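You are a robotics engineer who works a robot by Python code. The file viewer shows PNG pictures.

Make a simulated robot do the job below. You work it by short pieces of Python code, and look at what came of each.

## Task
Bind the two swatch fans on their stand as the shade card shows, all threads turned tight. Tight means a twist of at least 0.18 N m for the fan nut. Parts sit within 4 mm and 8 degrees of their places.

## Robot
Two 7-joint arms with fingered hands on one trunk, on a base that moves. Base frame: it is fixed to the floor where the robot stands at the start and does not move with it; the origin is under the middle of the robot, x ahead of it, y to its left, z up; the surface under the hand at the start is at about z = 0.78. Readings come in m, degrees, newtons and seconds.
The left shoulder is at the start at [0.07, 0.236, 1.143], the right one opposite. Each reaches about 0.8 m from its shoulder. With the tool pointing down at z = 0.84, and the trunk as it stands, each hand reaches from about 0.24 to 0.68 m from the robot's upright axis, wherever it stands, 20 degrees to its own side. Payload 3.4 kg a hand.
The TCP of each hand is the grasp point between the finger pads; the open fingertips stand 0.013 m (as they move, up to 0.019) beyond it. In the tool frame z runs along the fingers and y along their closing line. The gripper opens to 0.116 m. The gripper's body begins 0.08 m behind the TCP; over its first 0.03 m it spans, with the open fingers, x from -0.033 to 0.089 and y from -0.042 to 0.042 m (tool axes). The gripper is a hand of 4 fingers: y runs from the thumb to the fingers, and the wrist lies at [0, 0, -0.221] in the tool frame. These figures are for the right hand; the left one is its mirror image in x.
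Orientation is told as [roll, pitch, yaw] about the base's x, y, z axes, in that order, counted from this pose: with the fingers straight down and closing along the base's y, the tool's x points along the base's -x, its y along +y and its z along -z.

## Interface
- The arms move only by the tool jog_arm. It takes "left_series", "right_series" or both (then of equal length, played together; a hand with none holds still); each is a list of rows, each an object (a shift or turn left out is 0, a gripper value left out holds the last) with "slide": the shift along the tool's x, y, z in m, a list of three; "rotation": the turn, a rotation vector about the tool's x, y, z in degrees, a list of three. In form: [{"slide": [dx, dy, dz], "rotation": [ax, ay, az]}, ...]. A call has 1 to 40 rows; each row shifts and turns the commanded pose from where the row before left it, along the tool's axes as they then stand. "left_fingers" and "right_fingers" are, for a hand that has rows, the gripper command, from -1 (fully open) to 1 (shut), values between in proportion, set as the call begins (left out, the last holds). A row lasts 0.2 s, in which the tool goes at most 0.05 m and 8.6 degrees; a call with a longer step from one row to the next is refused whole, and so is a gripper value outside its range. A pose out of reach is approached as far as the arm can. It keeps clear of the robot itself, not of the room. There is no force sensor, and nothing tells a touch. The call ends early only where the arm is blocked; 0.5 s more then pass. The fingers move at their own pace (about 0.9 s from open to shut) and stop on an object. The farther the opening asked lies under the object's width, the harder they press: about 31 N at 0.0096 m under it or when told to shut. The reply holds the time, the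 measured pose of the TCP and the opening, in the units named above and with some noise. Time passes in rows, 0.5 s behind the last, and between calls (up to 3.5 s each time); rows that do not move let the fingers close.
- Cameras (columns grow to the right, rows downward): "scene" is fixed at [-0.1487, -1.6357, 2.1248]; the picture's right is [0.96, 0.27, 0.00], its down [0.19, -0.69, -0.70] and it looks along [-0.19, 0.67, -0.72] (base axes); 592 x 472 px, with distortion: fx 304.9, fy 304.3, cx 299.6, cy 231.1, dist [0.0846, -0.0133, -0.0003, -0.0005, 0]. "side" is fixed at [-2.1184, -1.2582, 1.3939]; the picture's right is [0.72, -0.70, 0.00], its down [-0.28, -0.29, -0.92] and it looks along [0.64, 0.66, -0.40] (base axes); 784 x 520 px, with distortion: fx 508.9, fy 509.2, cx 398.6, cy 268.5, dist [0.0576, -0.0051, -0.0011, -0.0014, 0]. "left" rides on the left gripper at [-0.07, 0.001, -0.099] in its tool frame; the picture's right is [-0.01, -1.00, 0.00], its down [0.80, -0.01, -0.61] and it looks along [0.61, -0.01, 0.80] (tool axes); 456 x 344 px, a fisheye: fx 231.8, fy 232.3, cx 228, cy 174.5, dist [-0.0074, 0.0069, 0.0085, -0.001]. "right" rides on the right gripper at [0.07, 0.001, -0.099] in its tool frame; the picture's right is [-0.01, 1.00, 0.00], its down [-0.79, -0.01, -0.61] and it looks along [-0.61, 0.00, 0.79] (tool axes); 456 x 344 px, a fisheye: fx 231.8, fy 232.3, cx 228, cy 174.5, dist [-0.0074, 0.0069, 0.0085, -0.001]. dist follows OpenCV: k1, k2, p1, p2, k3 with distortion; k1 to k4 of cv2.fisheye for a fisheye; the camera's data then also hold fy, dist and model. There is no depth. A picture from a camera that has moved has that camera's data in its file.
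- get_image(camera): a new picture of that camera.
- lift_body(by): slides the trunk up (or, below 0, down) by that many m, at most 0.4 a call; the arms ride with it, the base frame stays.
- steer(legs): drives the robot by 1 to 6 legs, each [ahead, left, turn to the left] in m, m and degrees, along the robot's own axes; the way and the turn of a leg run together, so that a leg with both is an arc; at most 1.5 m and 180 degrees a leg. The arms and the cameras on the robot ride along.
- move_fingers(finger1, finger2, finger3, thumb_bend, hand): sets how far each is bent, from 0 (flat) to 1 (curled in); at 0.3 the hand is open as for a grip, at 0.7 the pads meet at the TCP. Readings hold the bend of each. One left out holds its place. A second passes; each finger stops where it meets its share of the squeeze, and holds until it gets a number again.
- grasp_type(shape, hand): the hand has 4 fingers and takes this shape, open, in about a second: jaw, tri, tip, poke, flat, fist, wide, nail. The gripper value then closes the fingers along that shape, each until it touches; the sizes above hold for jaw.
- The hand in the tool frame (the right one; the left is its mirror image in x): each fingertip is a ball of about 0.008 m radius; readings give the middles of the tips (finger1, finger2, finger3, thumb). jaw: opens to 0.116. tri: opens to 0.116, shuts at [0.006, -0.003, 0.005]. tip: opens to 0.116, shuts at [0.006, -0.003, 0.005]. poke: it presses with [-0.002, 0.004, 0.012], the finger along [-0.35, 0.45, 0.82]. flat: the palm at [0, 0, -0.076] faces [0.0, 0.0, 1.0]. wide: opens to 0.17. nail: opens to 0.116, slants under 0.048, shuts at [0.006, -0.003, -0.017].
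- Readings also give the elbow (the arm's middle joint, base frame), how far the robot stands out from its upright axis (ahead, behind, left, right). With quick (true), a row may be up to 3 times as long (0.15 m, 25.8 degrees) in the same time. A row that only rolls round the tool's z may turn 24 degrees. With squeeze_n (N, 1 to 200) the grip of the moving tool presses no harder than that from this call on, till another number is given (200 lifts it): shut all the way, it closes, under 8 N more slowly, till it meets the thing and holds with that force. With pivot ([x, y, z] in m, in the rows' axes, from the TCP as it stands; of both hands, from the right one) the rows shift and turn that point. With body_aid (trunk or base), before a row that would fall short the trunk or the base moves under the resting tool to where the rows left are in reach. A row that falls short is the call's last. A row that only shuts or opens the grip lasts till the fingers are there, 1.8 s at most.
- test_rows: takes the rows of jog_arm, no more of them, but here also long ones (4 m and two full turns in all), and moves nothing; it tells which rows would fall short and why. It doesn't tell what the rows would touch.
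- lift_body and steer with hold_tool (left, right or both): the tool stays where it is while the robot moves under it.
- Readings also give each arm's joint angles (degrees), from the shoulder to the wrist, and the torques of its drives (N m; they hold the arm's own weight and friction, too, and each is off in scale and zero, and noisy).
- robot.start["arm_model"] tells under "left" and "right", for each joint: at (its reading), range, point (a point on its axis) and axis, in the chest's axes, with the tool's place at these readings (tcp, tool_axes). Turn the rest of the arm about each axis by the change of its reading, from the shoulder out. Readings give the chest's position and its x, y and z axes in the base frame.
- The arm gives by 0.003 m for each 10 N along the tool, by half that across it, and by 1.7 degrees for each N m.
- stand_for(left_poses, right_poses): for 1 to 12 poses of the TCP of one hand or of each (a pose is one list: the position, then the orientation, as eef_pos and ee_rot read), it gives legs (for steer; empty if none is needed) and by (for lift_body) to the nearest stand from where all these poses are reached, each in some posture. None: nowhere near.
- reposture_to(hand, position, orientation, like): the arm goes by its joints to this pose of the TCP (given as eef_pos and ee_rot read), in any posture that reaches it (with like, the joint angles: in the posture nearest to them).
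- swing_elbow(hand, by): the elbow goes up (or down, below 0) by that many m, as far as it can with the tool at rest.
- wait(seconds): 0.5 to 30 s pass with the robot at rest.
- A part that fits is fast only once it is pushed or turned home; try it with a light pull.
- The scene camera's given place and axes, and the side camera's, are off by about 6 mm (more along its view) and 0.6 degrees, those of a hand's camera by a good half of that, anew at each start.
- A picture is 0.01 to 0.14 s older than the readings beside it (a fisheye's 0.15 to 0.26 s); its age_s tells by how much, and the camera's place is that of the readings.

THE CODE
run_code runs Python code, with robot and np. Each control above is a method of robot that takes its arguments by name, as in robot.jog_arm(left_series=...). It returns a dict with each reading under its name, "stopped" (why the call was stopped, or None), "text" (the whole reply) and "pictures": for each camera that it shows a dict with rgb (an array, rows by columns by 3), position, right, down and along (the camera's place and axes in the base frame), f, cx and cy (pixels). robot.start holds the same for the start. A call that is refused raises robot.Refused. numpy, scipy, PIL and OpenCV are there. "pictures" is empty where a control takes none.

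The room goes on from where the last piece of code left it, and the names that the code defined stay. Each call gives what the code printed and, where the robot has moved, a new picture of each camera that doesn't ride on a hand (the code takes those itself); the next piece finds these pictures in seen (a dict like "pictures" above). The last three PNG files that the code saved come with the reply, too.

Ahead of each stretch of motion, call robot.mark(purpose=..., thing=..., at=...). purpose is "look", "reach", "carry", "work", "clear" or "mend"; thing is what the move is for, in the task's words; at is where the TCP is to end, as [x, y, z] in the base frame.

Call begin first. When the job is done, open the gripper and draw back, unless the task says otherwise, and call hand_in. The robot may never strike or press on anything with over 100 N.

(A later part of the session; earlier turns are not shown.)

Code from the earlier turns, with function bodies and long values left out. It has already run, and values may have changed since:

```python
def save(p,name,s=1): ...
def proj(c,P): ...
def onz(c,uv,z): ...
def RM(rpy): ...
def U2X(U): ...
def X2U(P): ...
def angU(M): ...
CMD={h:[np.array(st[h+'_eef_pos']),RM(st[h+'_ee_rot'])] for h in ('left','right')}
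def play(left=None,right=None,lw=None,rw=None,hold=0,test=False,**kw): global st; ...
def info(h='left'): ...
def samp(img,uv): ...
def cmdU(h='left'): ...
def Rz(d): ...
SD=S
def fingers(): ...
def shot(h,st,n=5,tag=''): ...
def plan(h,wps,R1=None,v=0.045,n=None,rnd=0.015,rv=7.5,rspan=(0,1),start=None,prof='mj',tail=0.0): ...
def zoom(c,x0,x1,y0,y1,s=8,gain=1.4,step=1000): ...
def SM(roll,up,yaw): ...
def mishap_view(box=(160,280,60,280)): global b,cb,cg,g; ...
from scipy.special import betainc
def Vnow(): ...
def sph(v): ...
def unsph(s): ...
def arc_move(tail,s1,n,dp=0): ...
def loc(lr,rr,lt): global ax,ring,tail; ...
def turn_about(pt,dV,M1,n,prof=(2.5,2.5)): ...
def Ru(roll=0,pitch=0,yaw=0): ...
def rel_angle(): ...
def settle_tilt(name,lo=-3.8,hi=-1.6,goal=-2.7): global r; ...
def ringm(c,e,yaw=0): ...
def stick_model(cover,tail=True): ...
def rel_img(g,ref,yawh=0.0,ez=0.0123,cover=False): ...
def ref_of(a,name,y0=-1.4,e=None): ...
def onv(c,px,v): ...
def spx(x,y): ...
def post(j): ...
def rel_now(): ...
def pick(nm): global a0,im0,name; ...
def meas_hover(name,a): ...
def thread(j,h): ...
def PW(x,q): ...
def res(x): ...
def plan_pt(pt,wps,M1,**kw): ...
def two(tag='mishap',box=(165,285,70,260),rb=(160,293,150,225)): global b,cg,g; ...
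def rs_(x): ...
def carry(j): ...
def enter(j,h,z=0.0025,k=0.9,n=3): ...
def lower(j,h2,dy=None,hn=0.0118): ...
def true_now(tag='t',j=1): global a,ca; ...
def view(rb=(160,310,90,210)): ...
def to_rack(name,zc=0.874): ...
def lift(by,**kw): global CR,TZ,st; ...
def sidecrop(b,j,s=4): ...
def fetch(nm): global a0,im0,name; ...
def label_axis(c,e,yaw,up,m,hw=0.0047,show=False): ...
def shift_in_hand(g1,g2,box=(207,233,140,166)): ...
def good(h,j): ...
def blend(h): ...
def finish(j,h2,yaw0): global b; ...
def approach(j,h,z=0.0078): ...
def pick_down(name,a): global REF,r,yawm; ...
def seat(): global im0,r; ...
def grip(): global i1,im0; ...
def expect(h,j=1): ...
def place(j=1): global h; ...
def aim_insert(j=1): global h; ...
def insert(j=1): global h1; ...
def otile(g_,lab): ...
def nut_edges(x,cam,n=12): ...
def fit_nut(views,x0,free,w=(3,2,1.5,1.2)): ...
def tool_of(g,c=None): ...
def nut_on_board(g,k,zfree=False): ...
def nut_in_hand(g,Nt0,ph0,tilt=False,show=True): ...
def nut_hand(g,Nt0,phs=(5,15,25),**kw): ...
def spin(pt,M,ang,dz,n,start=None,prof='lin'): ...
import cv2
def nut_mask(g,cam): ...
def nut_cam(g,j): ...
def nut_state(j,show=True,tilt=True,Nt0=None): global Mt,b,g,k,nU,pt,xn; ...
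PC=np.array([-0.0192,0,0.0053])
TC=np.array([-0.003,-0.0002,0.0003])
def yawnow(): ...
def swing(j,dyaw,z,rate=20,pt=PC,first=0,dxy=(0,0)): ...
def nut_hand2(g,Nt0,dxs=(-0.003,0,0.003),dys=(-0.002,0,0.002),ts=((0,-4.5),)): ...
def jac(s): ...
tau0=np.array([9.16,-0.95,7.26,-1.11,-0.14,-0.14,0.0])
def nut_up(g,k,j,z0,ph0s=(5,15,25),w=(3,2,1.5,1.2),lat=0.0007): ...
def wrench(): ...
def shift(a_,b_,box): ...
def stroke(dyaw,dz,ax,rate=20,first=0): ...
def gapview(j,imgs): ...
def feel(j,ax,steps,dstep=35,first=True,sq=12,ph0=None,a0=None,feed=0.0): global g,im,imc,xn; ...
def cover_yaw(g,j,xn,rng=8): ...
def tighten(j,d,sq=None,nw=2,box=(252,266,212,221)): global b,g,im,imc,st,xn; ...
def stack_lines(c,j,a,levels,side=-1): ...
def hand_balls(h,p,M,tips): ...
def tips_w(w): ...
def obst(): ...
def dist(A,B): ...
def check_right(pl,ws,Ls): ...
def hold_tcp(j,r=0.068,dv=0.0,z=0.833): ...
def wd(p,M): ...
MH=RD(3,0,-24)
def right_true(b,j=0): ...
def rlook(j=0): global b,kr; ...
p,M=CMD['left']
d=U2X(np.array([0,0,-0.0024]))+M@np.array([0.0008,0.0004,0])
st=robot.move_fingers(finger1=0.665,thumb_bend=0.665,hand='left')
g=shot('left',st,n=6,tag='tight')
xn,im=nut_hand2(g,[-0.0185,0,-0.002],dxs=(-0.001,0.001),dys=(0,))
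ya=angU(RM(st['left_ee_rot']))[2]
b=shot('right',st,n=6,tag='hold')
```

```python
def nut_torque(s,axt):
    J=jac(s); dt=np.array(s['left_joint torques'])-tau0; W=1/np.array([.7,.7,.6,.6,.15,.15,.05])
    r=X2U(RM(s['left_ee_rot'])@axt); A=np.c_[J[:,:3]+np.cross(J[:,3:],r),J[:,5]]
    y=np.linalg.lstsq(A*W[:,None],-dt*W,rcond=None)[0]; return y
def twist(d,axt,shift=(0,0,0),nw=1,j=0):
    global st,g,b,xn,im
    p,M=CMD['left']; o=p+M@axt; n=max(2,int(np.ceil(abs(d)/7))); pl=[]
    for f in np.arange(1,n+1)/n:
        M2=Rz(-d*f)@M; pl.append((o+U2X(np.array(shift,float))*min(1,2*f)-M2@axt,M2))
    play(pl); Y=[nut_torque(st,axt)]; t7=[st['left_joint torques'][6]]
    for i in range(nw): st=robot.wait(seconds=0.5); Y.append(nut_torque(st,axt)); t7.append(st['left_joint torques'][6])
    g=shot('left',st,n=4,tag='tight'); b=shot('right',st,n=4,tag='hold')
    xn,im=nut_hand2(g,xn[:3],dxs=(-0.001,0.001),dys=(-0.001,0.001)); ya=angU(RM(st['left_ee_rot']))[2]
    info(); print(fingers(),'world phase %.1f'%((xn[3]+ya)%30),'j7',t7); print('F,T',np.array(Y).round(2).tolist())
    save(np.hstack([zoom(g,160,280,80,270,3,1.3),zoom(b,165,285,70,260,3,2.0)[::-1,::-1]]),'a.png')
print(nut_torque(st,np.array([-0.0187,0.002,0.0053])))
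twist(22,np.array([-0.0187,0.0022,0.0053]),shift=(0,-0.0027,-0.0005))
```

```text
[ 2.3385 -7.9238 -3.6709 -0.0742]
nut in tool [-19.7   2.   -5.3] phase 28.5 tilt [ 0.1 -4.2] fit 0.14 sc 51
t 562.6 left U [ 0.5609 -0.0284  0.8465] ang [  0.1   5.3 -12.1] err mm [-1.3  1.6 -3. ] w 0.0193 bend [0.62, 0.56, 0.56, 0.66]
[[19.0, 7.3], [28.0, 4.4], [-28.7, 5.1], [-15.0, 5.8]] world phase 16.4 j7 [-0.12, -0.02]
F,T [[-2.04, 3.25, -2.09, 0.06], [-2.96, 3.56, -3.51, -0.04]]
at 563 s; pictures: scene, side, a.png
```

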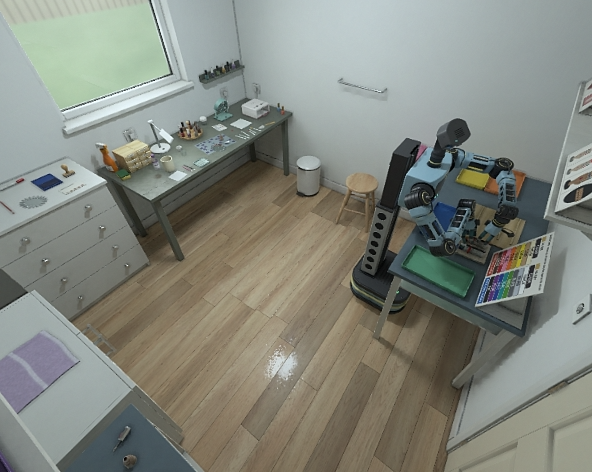

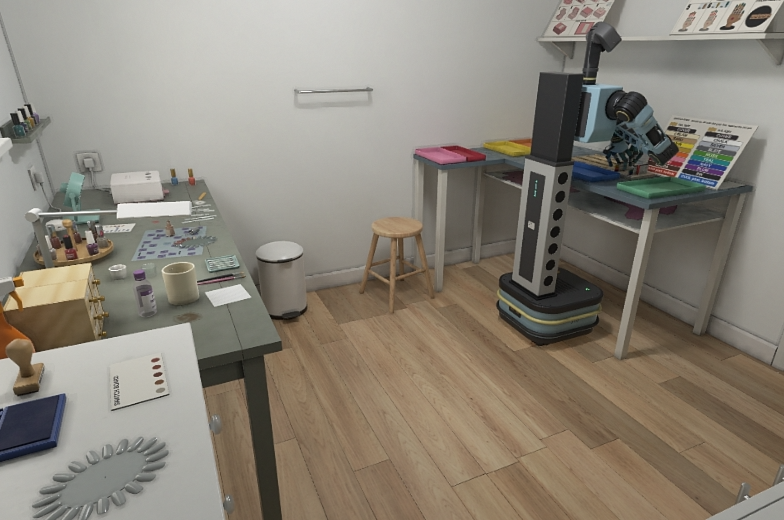

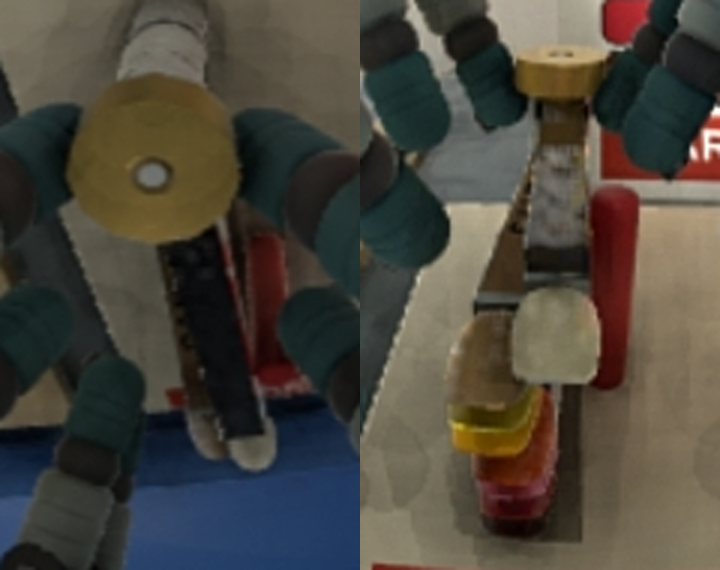

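```python
p,M=CMD['left']; y0=yawnow()
o0=X2U(p+M@PC); o1=np.r_[post(0)[:2]+[-0.0005,0],0.8472]-TC
pl=[(p+[0,0,-0.001],M)]*2; n=6; f=betainc(2,2,np.arange(1,n+1)/n)
for x_ in f:
    M2=Rz((40-y0)*x_)@M; o=o0+(o1-o0)*min(1,x_*2.5); pl.append((U2X(o)-M2@PC,M2))
Rb=hand_balls('right',*CMD['right'],st['right_fingertips'])
cl=[round(dist(Rb,hand_balls('left',p_,M_,tips_w(0.04)))*1e3) for p_,M_ in pl]; print(cl)
if min(cl)>=5:
    play(pl,lw=0.040,quick=True,squeeze_n=12); info(); wrench()
    g=shot('left',st,n=6,tag='tight'); xn,im=nut_hand2(g,[-0.018,0,0.0005],dxs=(-0.002,0,0.002)); ya=angU(RM(st['left_ee_rot']))[2]; print('world phase',(xn[3]+ya)%30)
    b=shot('right',st,n=6,tag='hold')
    save(np.hstack([zoom(g,160,280,80,270,3,1.3),zoom(b,165,285,70,260,3,2.0)[::-1,::-1]]),'a.png')
```

```text
[12, 12, 13, 15, 13, 15, 17, 18]
t 564.9 left U [ 0.5667 -0.0426  0.8519] ang [ 0.3  5.  40. ] err mm [-0.7  0.5 -1.9] w 0.041 bend [0.56, 0.56, 0.56, 0.56]
F [0.8 0.7 0.2] j7 0.06
nut in tool [-19.1  -0.1   0.4] phase 7.9 tilt [ 0.1 -3.8] fit 0.17 sc 69
world phase 17.850136153131167
at 565 s; pictures: scene, side, a.png
```

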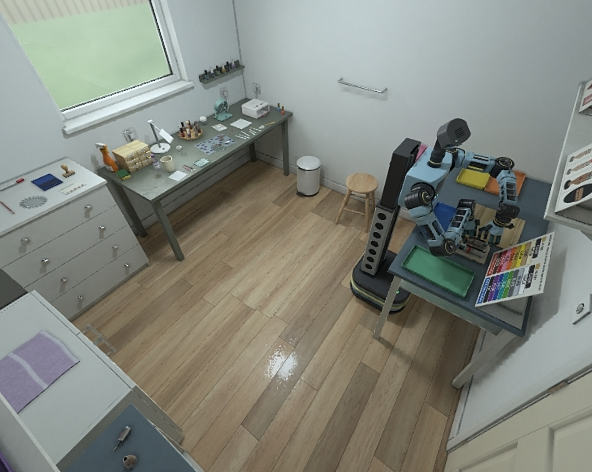

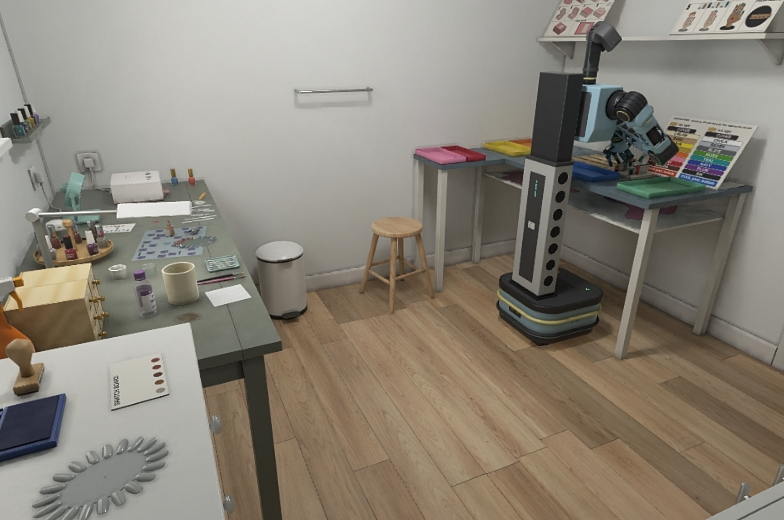

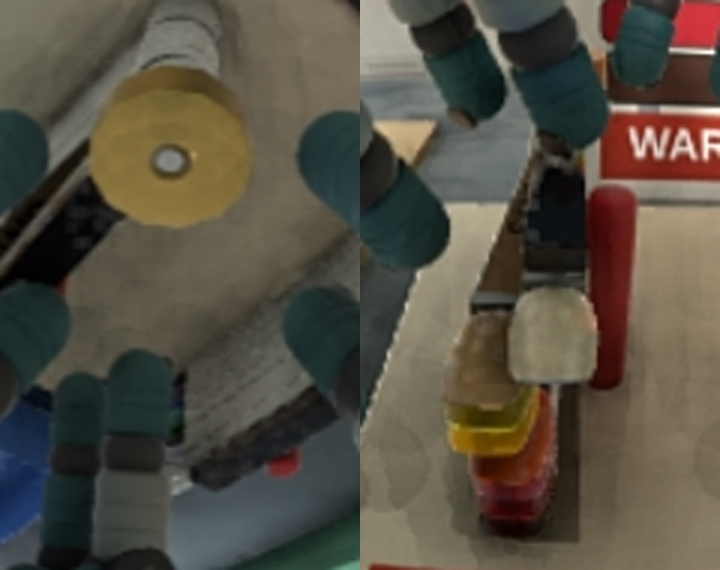

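```python
axt=np.array([-0.0194,0,0.0053])
play([tuple(CMD['left'])],lw=0.012,squeeze_n=12)
print(nut_torque(st,axt).round(2),fingers())
twist(15,axt,nw=1)
```

```text
[ 0.49 -2.01 -4.84  0.09] [[16.7, 3.6], [5.8, -0.4], [-6.2, -0.4], [-17.9, 4.3]]
nut in tool [-20.8  -0.3   0.7] phase 21.7 tilt [-0.2 -4.5] fit 0.19 sc 46
t 568.3 left U [ 0.5627 -0.04    0.8525] ang [ 0.1  5.1 25.2] err mm [-2.  -1.1 -1.3] w 0.0205 bend [0.64, 0.72, 0.72, 0.62]
[[16.7, 3.6], [5.8, -0.4], [-6.2, -0.4], [-17.0, 2.9]] world phase 16.9 j7 [-0.11, -0.06]
F,T [[-5.46, -3.61, -1.95, 0.14], [-5.88, -3.3, -1.94, 0.08]]
at 568 s; pictures: scene, side, a.png
```

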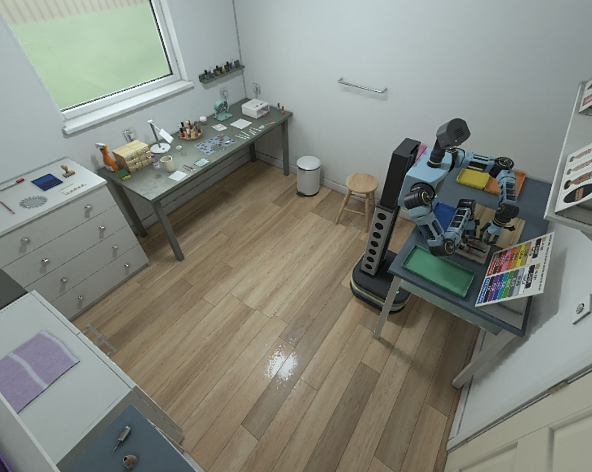

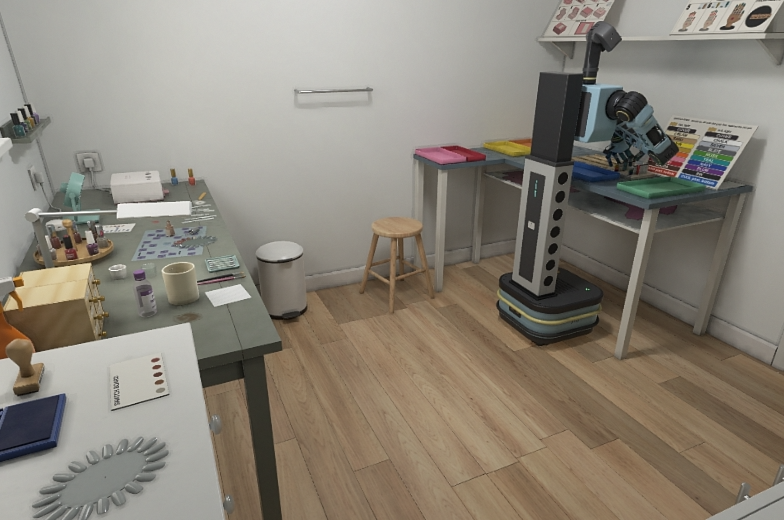

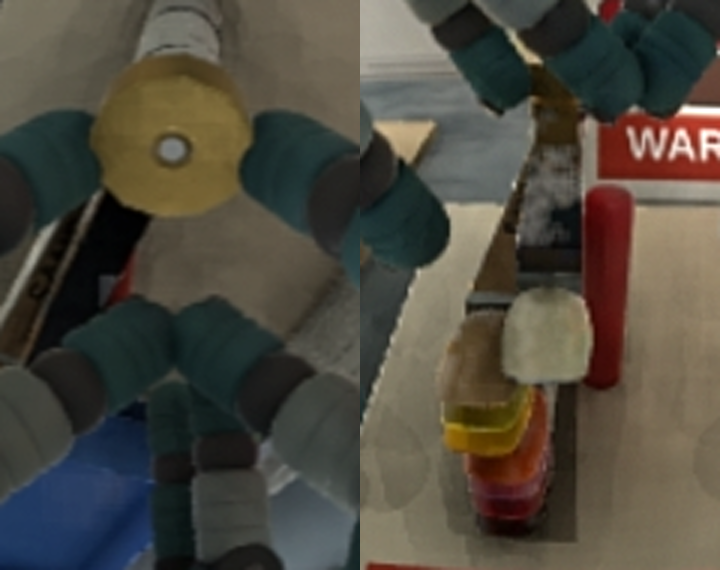

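```python
p,M=CMD['left']; o=p+M@PC; M2=Rz(15)@M; o2=o+M2@np.array([-0.0013,0,0])
pl=[(p,M)]+[((o+(o2-o)*f)-(Rz(15*f)@M)@PC,Rz(15*f)@M) for f in (0.5,1)]
play(pl,lw=0.036); info(); wrench()
g=shot('left',st,n=5,tag='tight'); xn,im=nut_hand2(g,[-0.018,0,0.0005],dxs=(-0.002,0,0.002)); ya=angU(RM(st['left_ee_rot']))[2]; print('world phase',(xn[3]+ya)%30)
```

```text
t 570.6 left U [ 0.569  -0.0424  0.8534] ang [ 0.1  4.9 40.1] err mm [ 0.6 -0.2 -0.3] w 0.0357 bend [0.58, 0.58, 0.58, 0.58]
F [0.6 0.4 0.3] j7 0.04
nut in tool [-17.1  -0.6   1.5] phase 5.7 tilt [-0.5 -4.2] fit 0.15 sc 73
world phase 15.812631367300177
at 571 s; pictures: scene, side
```

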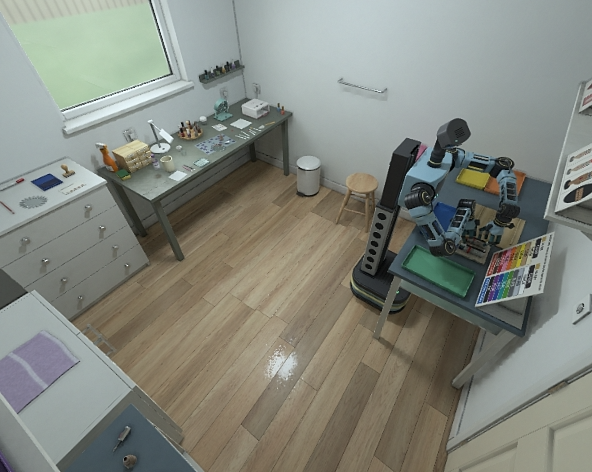

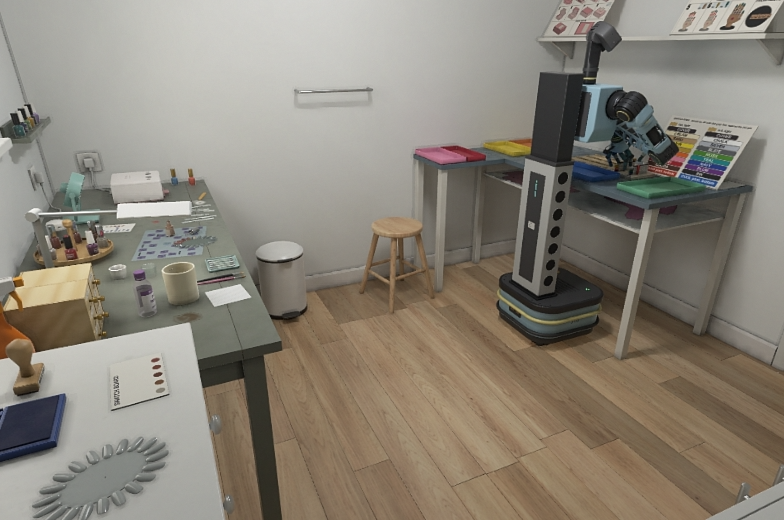

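```python
axt=np.array([-0.0184,0,0.0053])
p,M=CMD['left']; p1=p+[0,0,-0.0012]+M@np.array([0.0007,0,0])
play([(p1,M)],lw=0.012,squeeze_n=26)
print(st['t'],nut_torque(st,axt).round(2),fingers())
twist(17,axt,nw=1)
```

```text
571.5 [ 2.39 -0.51 -0.58 -0.01] [[17.0, 2.5], [4.7, -0.6], [-5.4, -0.4], [-16.6, 2.9]]
nut in tool [-14.8   0.2   4.9] phase 21.6 tilt [-4.5 -1.2] fit 0.13 sc 28
t 573.3 left U [ 0.5703 -0.0364  0.851 ] ang [ 0.1  4.6 23.1] err mm [ 5.2  1.7 -1.6] w 0.0211 bend [0.65, 0.73, 0.73, 0.62]
[[16.4, 2.6], [4.7, -0.6], [-5.4, -0.4], [-15.6, 2.7]] world phase 14.7 j7 [-0.02, 0.0]
F,T [[9.19, 2.42, -2.39, 0.04], [12.35, 2.38, -2.53, 0.03]]
at 573 s; pictures: scene, side, a.png
```

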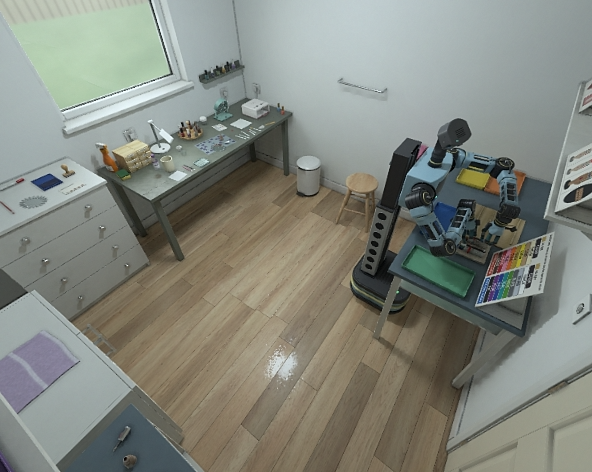

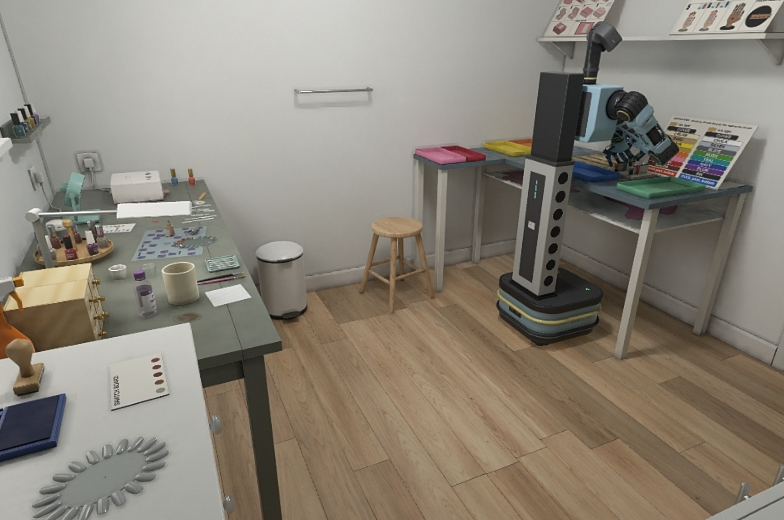

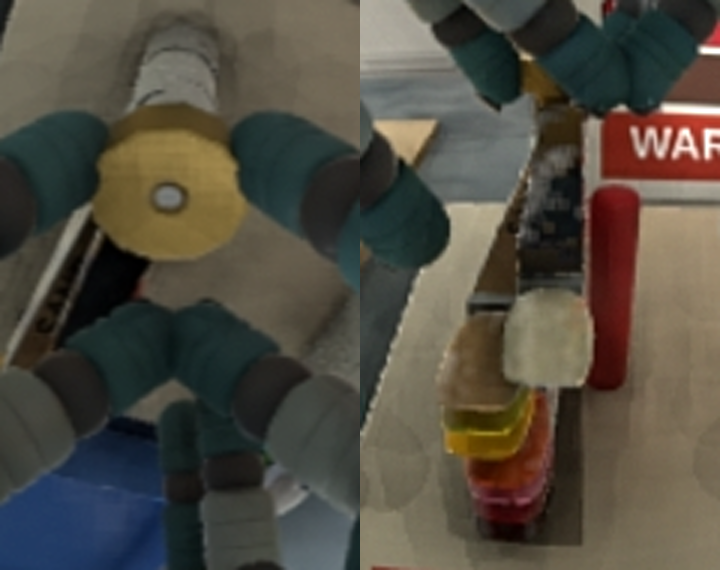

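```python
y0=yawnow(); p,M=CMD['left']; o=p+M@PC; M2=Rz(42-y0)@M; o2=o+M2@np.array([0.0004,0,0])+[0,0,0.0003]
pl=[(p,M)]+[((o+(o2-o)*f)-(Rz((42-y0)*f)@M)@PC,Rz((42-y0)*f)@M) for f in (0.5,1)]
play(pl,lw=0.036,quick=True); info(); wrench()
g=shot('left',st,n=5,tag='tight'); xn,im=nut_hand2(g,[-0.018,0,0.0005],dxs=(-0.002,0,0.002)); ya=angU(RM(st['left_ee_rot']))[2]; print('world phase',(xn[3]+ya)%30)
b=shot('right',st,n=5,tag='hold')
save(np.hstack([zoom(g,160,280,80,270,3,1.3),zoom(b,165,285,70,260,3,2.0)[::-1,::-1]]),'a.png')
```

```text
t 575.1 left U [ 0.5687 -0.0438  0.851 ] ang [-0.   5.1 42. ] err mm [ 0.6 -0.1 -1.9] w 0.0359 bend [0.58, 0.58, 0.58, 0.57]
F [0.3 0.4 0.3] j7 0.1
nut in tool [-18.1  -0.4  -0.8] phase 0.3 tilt [-0.6 -4.4] fit 0.13 sc 75
world phase 12.25681917853737
at 575 s; pictures: scene, side, a.png
```

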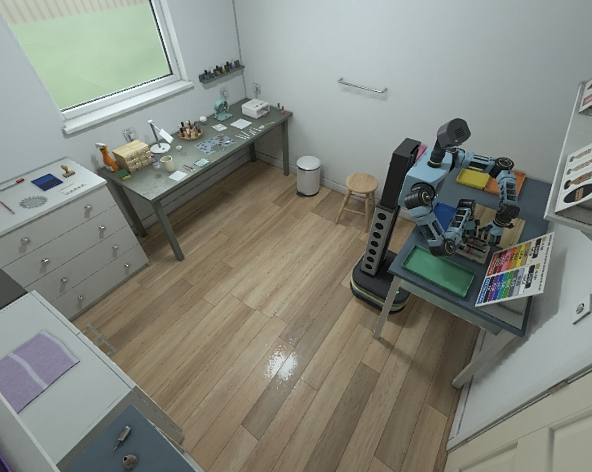

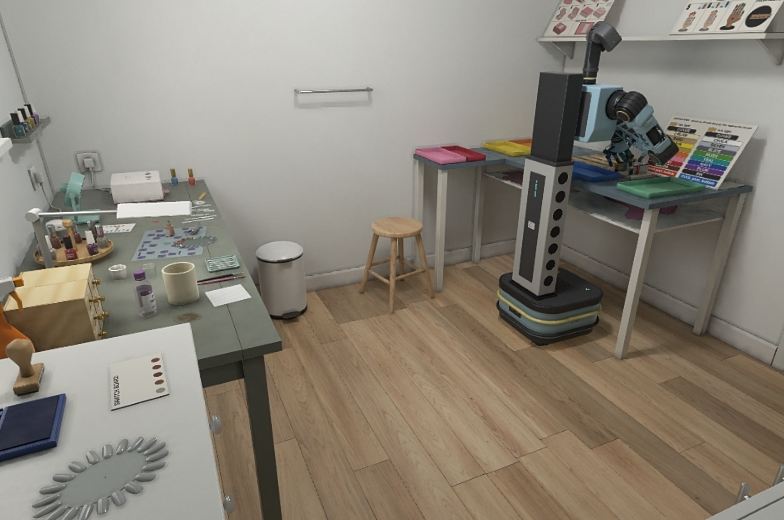

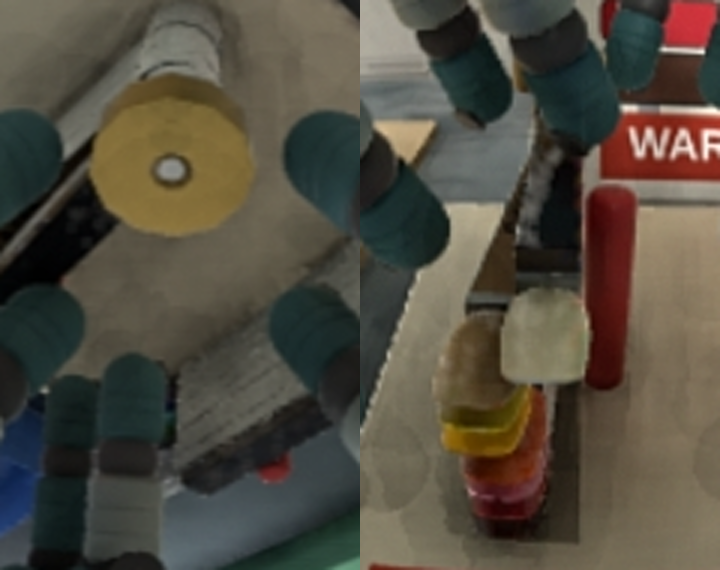

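```python
axt=np.array([-0.0187,0,0.0053])
p,M=CMD['left']; p1=p+[0,0,0.0012]; o=p1+M@axt
pl=[(p1,M)]*3+[(o-(Rz(-a_)@M)@axt,Rz(-a_)@M) for a_ in (12,32,52)]
play(pl,lw=0.012,squeeze_n=18,quick=True)
print(st['t'],nut_torque(st,axt).round(2),st['left_joint torques'][6],fingers()); info()
g1=shot('left',st,n=3,tag='tight'); b1=shot('right',st,n=3,tag='hold')
play([tuple(CMD['left'])],lw=0.040); info(); wrench()
g=shot('left',st,n=6,tag='tight'); xn,im=nut_hand2(g,[-0.018,0,0.0005],dxs=(-0.002,0,0.002)); ya=angU(RM(st['left_ee_rot']))[2]; print('world phase',(xn[3]+ya)%30)
b=shot('right',st,n=5,tag='hold')
save(np.hstack([zoom(g1,160,280,80,270,2,1.3),zoom(b1,165,285,70,260,2,2.0)[::-1,::-1],zoom(g,160,280,80,270,2,1.3),zoom(b,165,285,70,260,2,2.0)[::-1,::-1]]),'a.png',1.2)
```

```text
577.0 [-1.72 -1.16 -1.16  0.23] -0.2 [[18.0, 5.9], [5.4, 0.7], [-5.4, 1.0], [-15.9, 2.8]]
t 577.0 left U [ 0.564  -0.0286  0.8527] ang [-0.2  4.9 -9.6] err mm [ 0.3 -0.3 -1.4] w 0.0182 bend [0.63, 0.72, 0.72, 0.63]
t 578.1 left U [ 0.5654 -0.0293  0.8544] ang [ 0.1  4.7 -9.8] err mm [ 1.7 -1.   0.3] w 0.0396 bend [0.56, 0.57, 0.58, 0.56]
F [ 1.  -0.  -0.7] j7 0.07
nut in tool [-17.3   0.1   1. ] phase 22.1 tilt [ 2.6 -5. ] fit 0.16 sc 72
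world phase 12.278394426060327
at 578 s; pictures: scene, side, a.png
```

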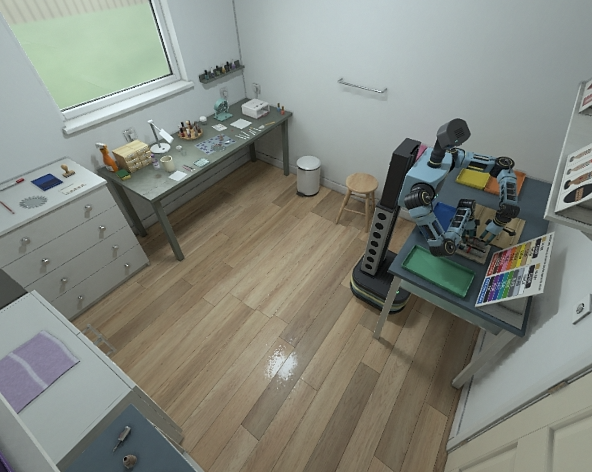

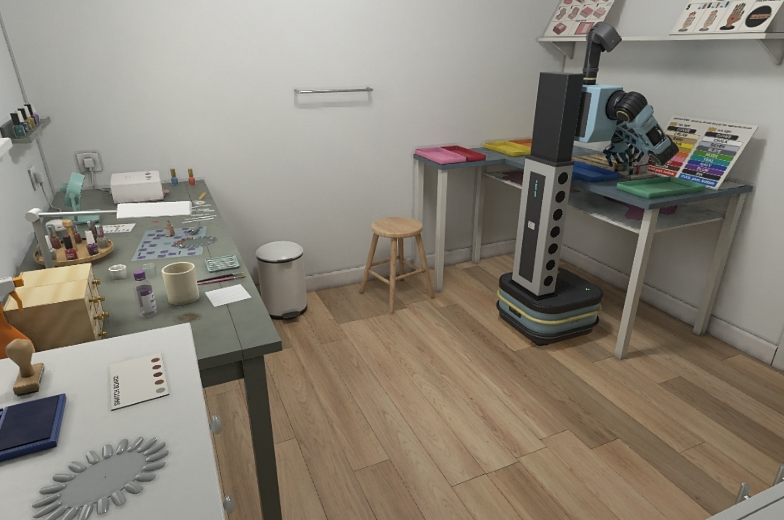

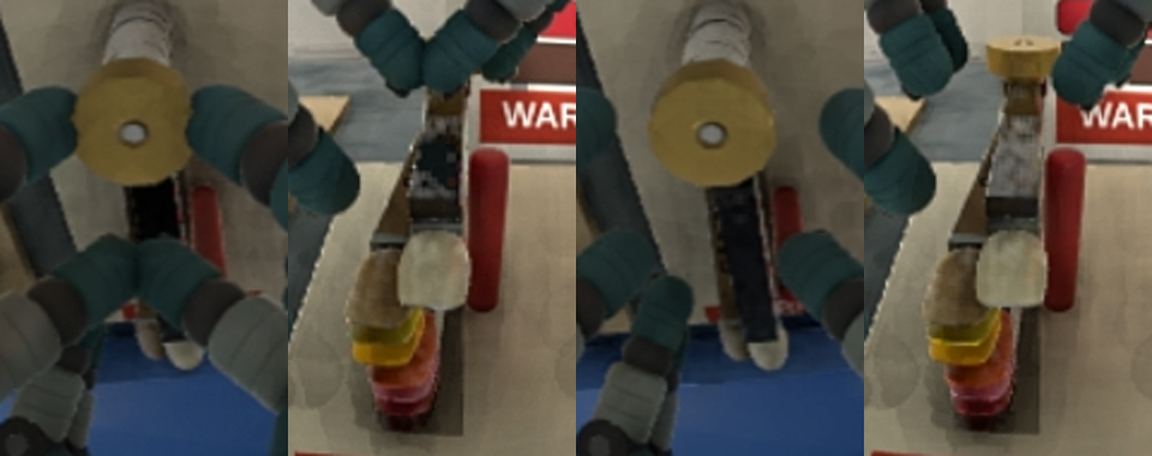

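```python
kr,dR=right_true(b); info('right')
dz=-0.0140
robot.mark(purpose='mend',thing='WARM swatch fan',at=list(map(float,CMD['right'][0]+[0,0,dz])))
pl=plan('right',[cmdU('right')+[0.001,-0.001,dz]],MH,n=3); r=play(right=pl,test=True)['text']; print(r.split('\n')[0])
if r.startswith('every'):
    play(right=pl); rlook()
```

```text
right true-cmd [-2.5  0.4  0.3] ang [ -0.3 -22.8   3.7] fit 0.30
[[-105.6, 39.2, 816.8], [-69.5, 28.2, 834.0], [-64.7, -40.1, 832.1], [-100.9, -42.2, 818.7]]
t 578.1 right U [ 0.4964 -0.0324  0.8285] ang [ -0.  -23.8   3. ] err mm [ 1.7 -0.2 -0.4] w 0.0666 bend [0.48, 0.56, 0.47, 0.48]
every row is in reach
t 579.2 right U [ 0.496  -0.0343  0.8162] ang [ -0.  -23.8   3. ] err mm [ 0.4 -1.1  1.3] w 0.0666 bend [0.48, 0.56, 0.47, 0.48]
[7.09, -1.8, 4.22, 3.74, -0.33, -0.17, -0.05] L [9.48, -0.93, 7.21, -0.66, 0.07, -0.08, 0.07]
right true-cmd [-3.1 -0.6  2.6] ang [ -0.5 -24.1   3.5] fit 0.24
[[-104.8, 37.2, 804.6], [-69.1, 26.1, 822.6], [-64.6, -42.3, 821.0], [-100.5, -44.3, 806.8]]
at 579 s; pictures: scene, side, a.png
```

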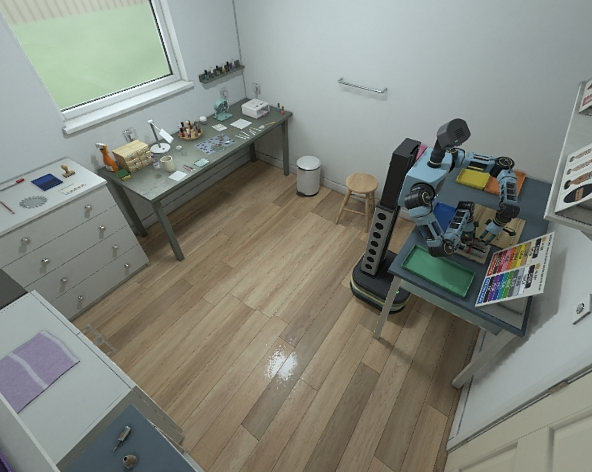

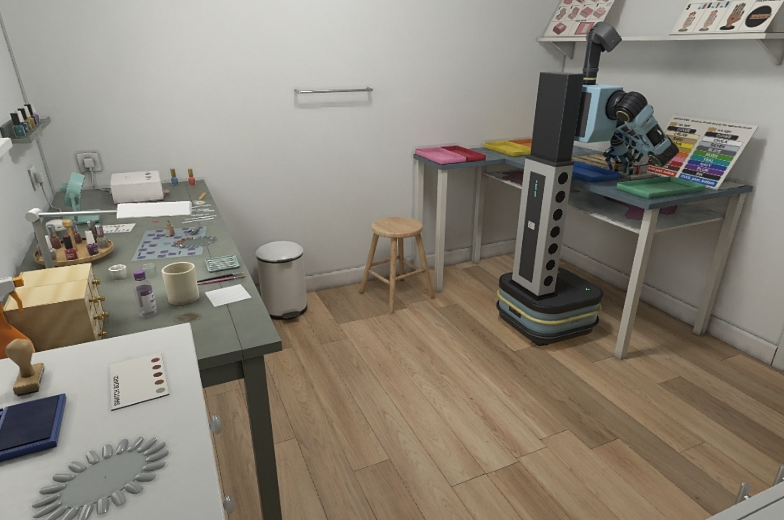

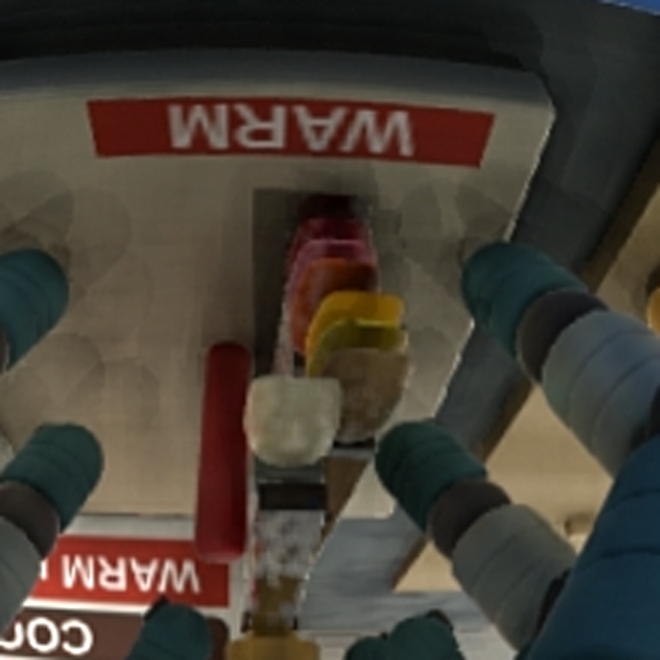

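```python
st=robot.move_fingers(finger1=0.665,finger2=0.685,hand='right')
rlook()
g=shot('left',st,n=6,tag='tight'); xn,im=nut_hand2(g,[-0.018,0,0.0005],dxs=(-0.002,0,0.002)); ya=angU(RM(st['left_ee_rot']))[2]; print('world phase',(xn[3]+ya)%30)
```

```text
t 580.5 right U [ 0.4948 -0.0288  0.8168] ang [  0.4 -23.8   3. ] err mm [-0.8  4.4  1.9] w 0.044 bend [0.63, 0.64, 0.47, 0.48]
[6.64, 2.09, 3.63, 1.08, -0.36, 1.9, -0.18] L [9.31, -0.67, 7.09, -0.87, 0.07, -0.15, 0.04]
right true-cmd [-4.2  3.1  2.3] ang [ -0.1 -24.    3.5] fit 0.24
[[-104.3, 18.1, 803.7], [-68.9, 18.2, 819.6], [-65.6, -38.5, 820.4], [-101.5, -40.5, 806.2]]
nut in tool [-17.4  -1.1   1.4] phase 23.3 tilt [ 2.4 -6.1] fit 0.16 sc 68
world phase 13.466545191192864
at 581 s; pictures: scene, side, a.png
```

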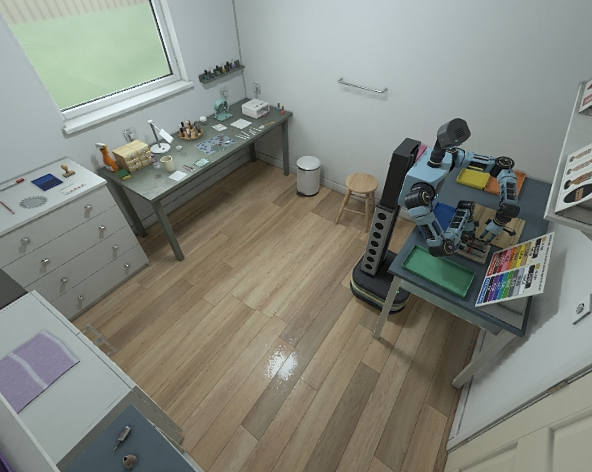

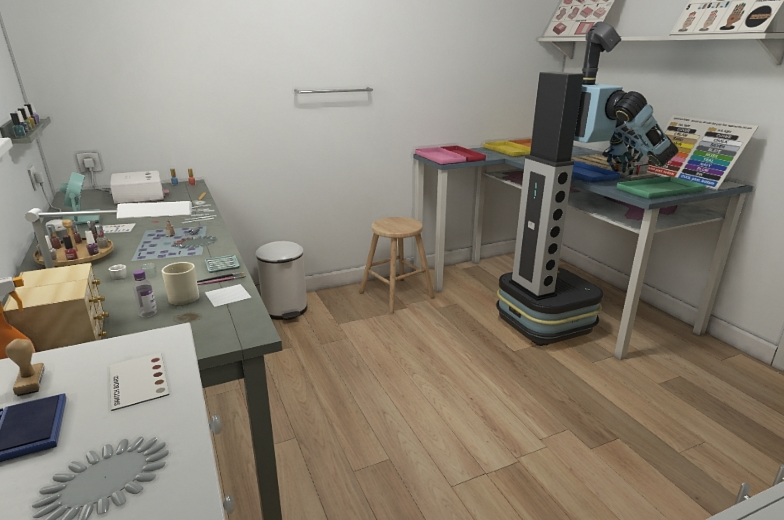

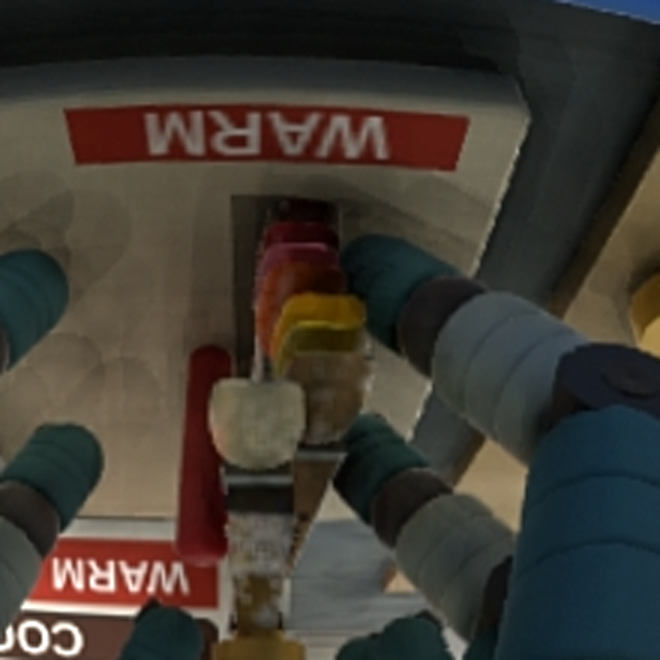

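```python
def tip_strips(b,kr,j,s=5):
    "for each level, the picture rectified on its own top plane around the tip end"
    T=[]; P=post(j)
    for n in range(1,9):
        rr=np.arange(0.100,0.1161,0.0002); oo=np.arange(0.022,-0.01401,-0.0002)
        Q=np.stack(np.broadcast_arrays(-rr[:,None],oo[None,:],0.0),-1)@Rz(SD['yaw']).T+np.r_[P[:2],SD['z']+0.005*n-0.001]
        p=proj(kr,U2X(Q.reshape(-1,3))).reshape(len(rr),len(oo),2); im=np.clip(samp(b['rgb'],np.clip(p,1,[454,342]))*2.3,0,255).astype(np.uint8).copy()
        for o in (0,):
            im[::3,int((0.022-o)/0.0002)]=(0,255,0)
        for o in (0.005,0.01,0.015,-0.005): im[:6,int((0.022-o)/0.0002)]=(255,255,255)
        cv2.putText(im,str(n),(2,14),0,0.45,(255,255,0),1); T.append(im)
    return np.vstack([np.hstack(T[:4]),np.hstack(T[4:])])
save(tip_strips(b,kr,0),'a.png',1.5)
for px in ((232,197),(341,203)):
    q=np.array([130+px[0]/3-0.5,30+px[1]/3-0.5]); print((X2U(onz(kr,q,SD['z']))-post(0))*1e3)
```

```text
[-113.3633   -5.5114  -58.9405]
[-112.8108   12.4334  -58.9405]
at 581 s; pictures: a.png
```

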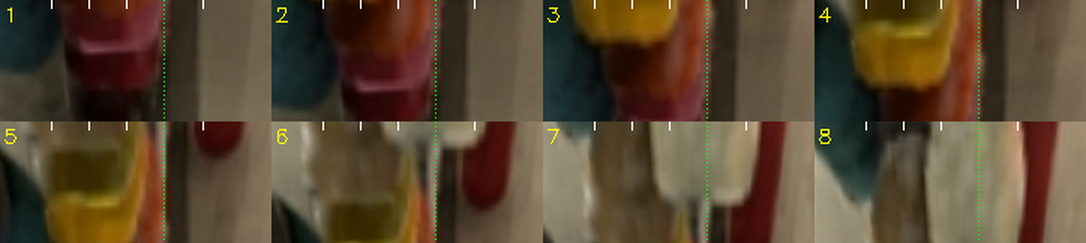

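```python
robot.mark(purpose='mend',thing='fan nut',at=list(map(float,CMD['left'][0])))
axt=np.array([-0.0187,0,0.0053])
p,M=CMD['left']; p1=p+[0,0,-0.0005]+M@np.array([0.0008,-0.0007,0]); o=p1+M@axt
pl=[(p1,M)]*3+[(o-(Rz(a_)@M)@axt,Rz(a_)@M) for a_ in (12,32,52)]
Rb=hand_balls('right',*CMD['right'],st['right_fingertips']); print([round(dist(Rb,hand_balls('left',p_,M_,tips_w(0.04)))*1e3) for p_,M_ in pl])
play(pl,lw=0.012,squeeze_n=26,quick=True)
print(st['t'],nut_torque(st,axt).round(2),st['left_joint torques'][6],fingers()); info()
g1=shot('left',st,n=3,tag='tight'); b1=shot('right',st,n=3,tag='hold')
play([tuple(CMD['left'])],lw=0.040); info(); wrench()
g=shot('left',st,n=6,tag='tight'); xn,im=nut_hand2(g,[-0.018,0,0.0005],dxs=(-0.002,0,0.002)); ya=angU(RM(st['left_ee_rot']))[2]; print('world phase',(xn[3]+ya)%30)
rlook(); save(tip_strips(b,kr,0),'b.png',1.2)
```

```text
[20, 20, 20, 18, 15, 19]
582.4 [-4.22 -7.66  0.67 -0.11] 0.18 [[17.6, 5.9], [7.5, 3.0], [-7.9, 2.6], [-18.9, 6.8]]
t 582.4 left U [ 0.567  -0.0454  0.8522] ang [-0.2  5.2 42. ] err mm [-0.2 -1.3 -1.5] w 0.0148 bend [0.63, 0.71, 0.71, 0.64]
t 584.1 left U [ 0.5673 -0.0446  0.8516] ang [-0.1  5.  42.2] err mm [ 0.1 -0.4 -2.1] w 0.0387 bend [0.56, 0.56, 0.56, 0.57]
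F [0.7 0.6 0. ] j7 0.09
nut in tool [-18.3  -0.9   0.6] phase 29.9 tilt [-0.7 -4.4] fit 0.17 sc 72
world phase 12.066195741064632
t 584.1 right U [ 0.4951 -0.0286  0.8167] ang [  0.4 -23.8   2.9] err mm [-0.5  4.6  1.8] w 0.0429 bend [0.64, 0.64, 0.47, 0.48]
[7.15, 3.11, 3.73, 1.08, -0.43, 2.3, -0.17] L [8.57, -0.9, 7.68, -0.66, 0.03, -0.24, 0.09]
right true-cmd [-3.8  4.3  2.2] ang [ -0.1 -24.    3.4] fit 0.24
[[-103.3, 19.5, 803.5], [-68.6, 19.4, 819.0], [-65.3, -37.4, 820.2], [-101.2, -39.3, 806.0]]
at 584 s; pictures: scene, side, a.png, b.png
```

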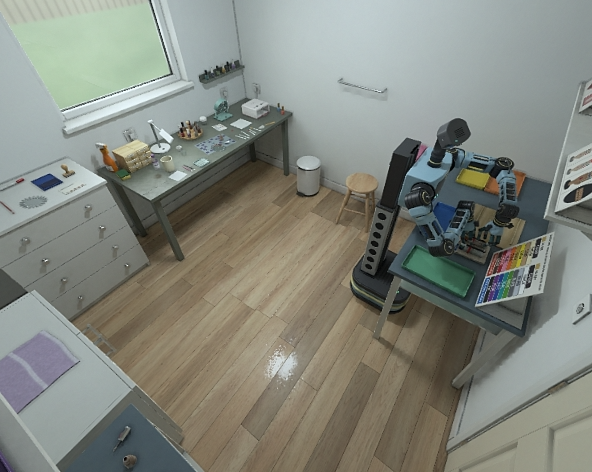

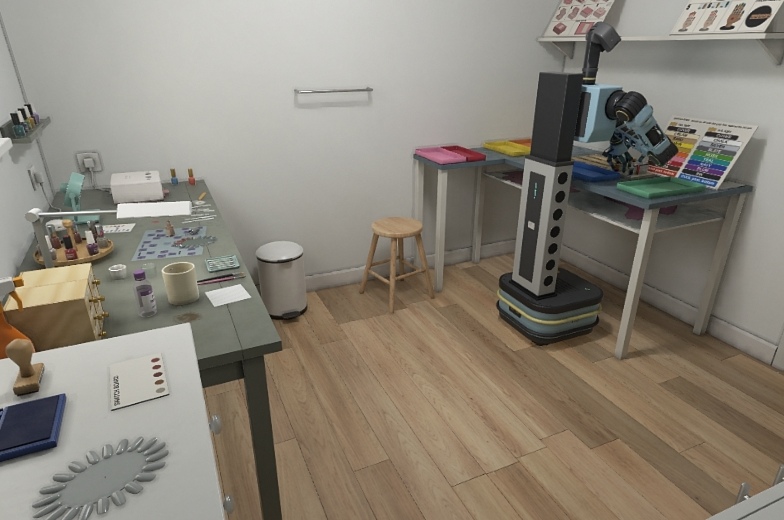

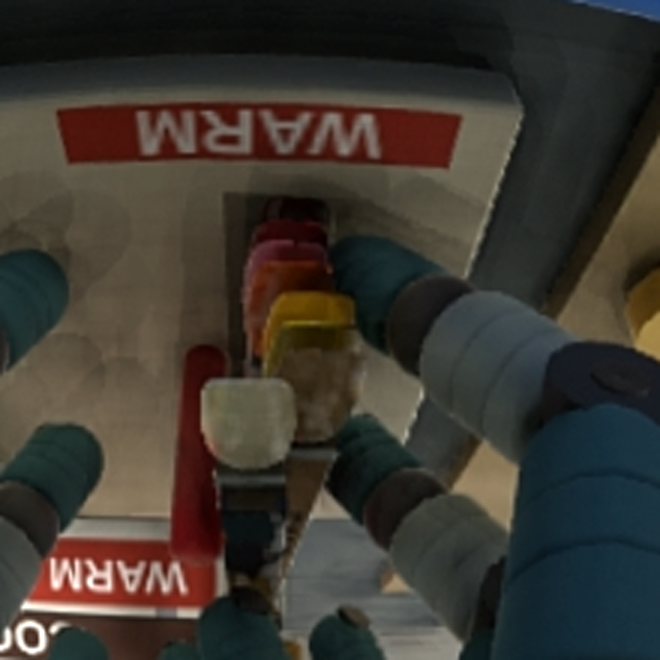

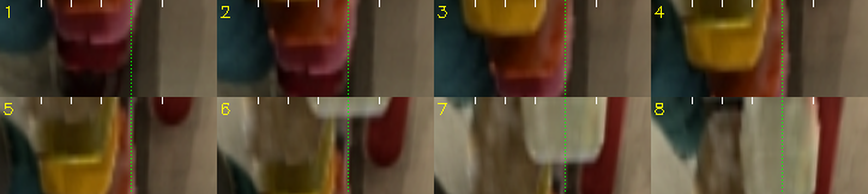

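```python
def reyaw(y1,dtool=(0,0,0),dz=0.0,w=0.036,first=0,rate=20):
    global g,xn,im
    y0=yawnow(); p,M=CMD['left']; o=p+M@PC; o2=o+M@np.array(dtool,float)+[0,0,dz]; n=max(2,int(np.ceil(abs(y1-y0)/rate))+1)
    pl=[(p,M)]*first+[((o+(o2-o)*f)-(Rz((y1-y0)*f)@M)@PC,Rz((y1-y0)*f)@M) for f in betainc(1.5,1.5,np.arange(1,n+1)/n)]
    play(pl,lw=w,quick=True); info()
    g=shot('left',st,n=5,tag='tight'); xn,im=nut_hand2(g,[-0.018,0,0.0005],dxs=(-0.002,0,0.002)); ya=angU(RM(st['left_ee_rot']))[2]; print('world phase %.1f'%((xn[3]+ya)%30))
reyaw(-14,dtool=(0,-0.0004,0))
```

```text
t 585.6 left U [ 0.5635 -0.0271  0.8511] ang [ -0.2   4.9 -14. ] err mm [ 0.3  0.4 -2.6] w 0.0342 bend [0.58, 0.58, 0.58, 0.58]
nut in tool [-18.4   1.3  -1. ] phase 26.8 tilt [ 2.  -5.7] fit 0.15 sc 68
world phase 12.8
at 586 s; pictures: scene, side
```

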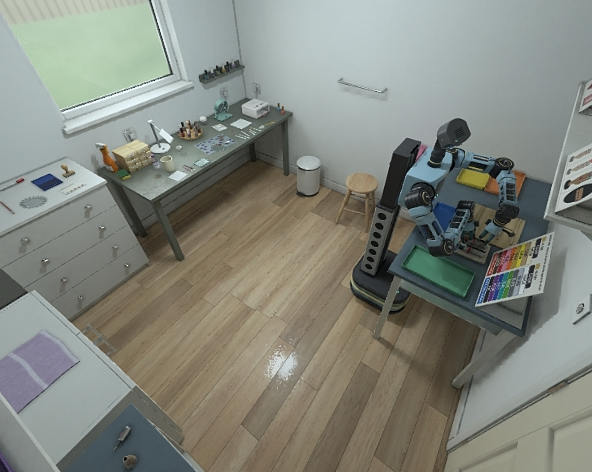

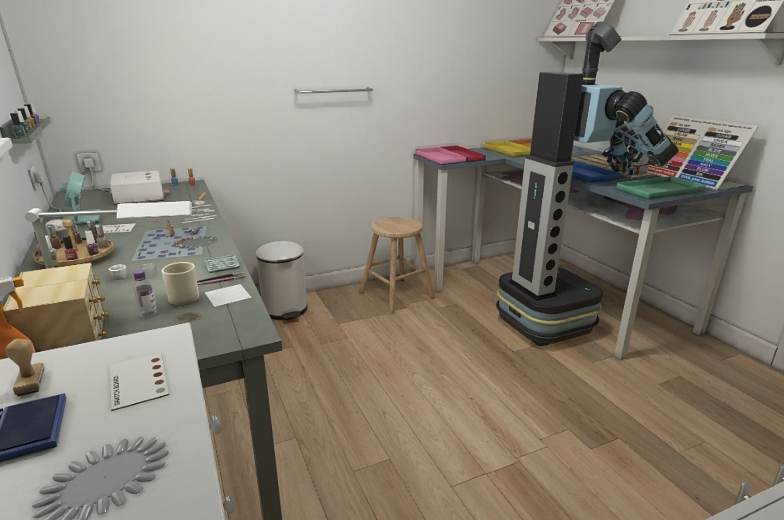

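```python
axt=np.array([-0.0188,0,0.0053])
p,M=CMD['left']; p1=p+[0,0,0.0015]+M@np.array([0.0,0.001,0]); o=p1+M@axt
play([(p1,M),(p1,M)],lw=0.008,squeeze_n=31)
print(st['t'],nut_torque(st,axt).round(2),fingers(),st['left_bend'])
play([(o-(Rz(a_)@M)@axt,Rz(a_)@M) for a_ in (14,36,56)],quick=True)
print(st['t'],nut_torque(st,axt).round(2),st['left_joint torques'][6],fingers()); info()
g1=shot('left',st,n=3,tag='tight'); b1=shot('right',st,n=3,tag='hold')
play([tuple(CMD['left'])],lw=0.040); info(); wrench()
g=shot('left',st,n=6,tag='tight'); xn,im=nut_hand2(g,[-0.018,0,0.0005],dxs=(-0.002,0,0.002)); ya=angU(RM(st['left_ee_rot']))[2]; print('world phase',(xn[3]+ya)%30)
rlook(); save(tip_strips(b,kr,0),'b.png',1.2); save(zoom(g1,160,280,80,220,3,1.3),'c.png')
```

```text
586.6 [-0.28 -1.19  2.24 -0.08] [[21.0, 6.6], [11.9, 4.8], [-12.3, 4.7], [-19.6, 6.9]] [0.61, 0.67, 0.67, 0.65]
588.0 [ 1.94 -3.63 -2.16 -0.13] 0.21 [[18.3, 5.9], [7.3, 3.1], [-7.8, 2.9], [-18.1, 5.9]]
t 588.0 left U [ 0.5679 -0.0441  0.8527] ang [-0.2  5.2 41.8] err mm [ 0.3 -0.9 -2.5] w 0.013 bend [0.62, 0.71, 0.71, 0.64]
t 588.9 left U [ 0.5669 -0.0423  0.8532] ang [-0.2  5.  42.1] err mm [-0.7  0.9 -2. ] w 0.0399 bend [0.57, 0.57, 0.57, 0.56]
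F [ 0.7  0.4 -0.3] j7 0.13
nut in tool [-18.3  -1.2   1.6] phase 1.3 tilt [-0.8 -4.2] fit 0.18 sc 75
world phase 13.437962397005862
t 588.9 right U [ 0.4951 -0.0286  0.8167] ang [  0.4 -23.8   2.9] err mm [-0.5  4.6  1.8] w 0.0416 bend [0.64, 0.64, 0.47, 0.48]
[6.81, 3.23, 3.66, 1.26, -0.3, 2.2, -0.21] L [9.05, -1.46, 7.39, -0.81, 0.02, -0.17, 0.13]
right true-cmd [-3.9  4.3  2.3] ang [ -0.1 -24.    3.4] fit 0.23
[[-103.3, 18.2, 803.9], [-68.3, 18.8, 819.2], [-65.3, -37.3, 820.3], [-101.2, -39.2, 806.2]]
at 589 s; pictures: scene, side, a.png, b.png, c.png
```

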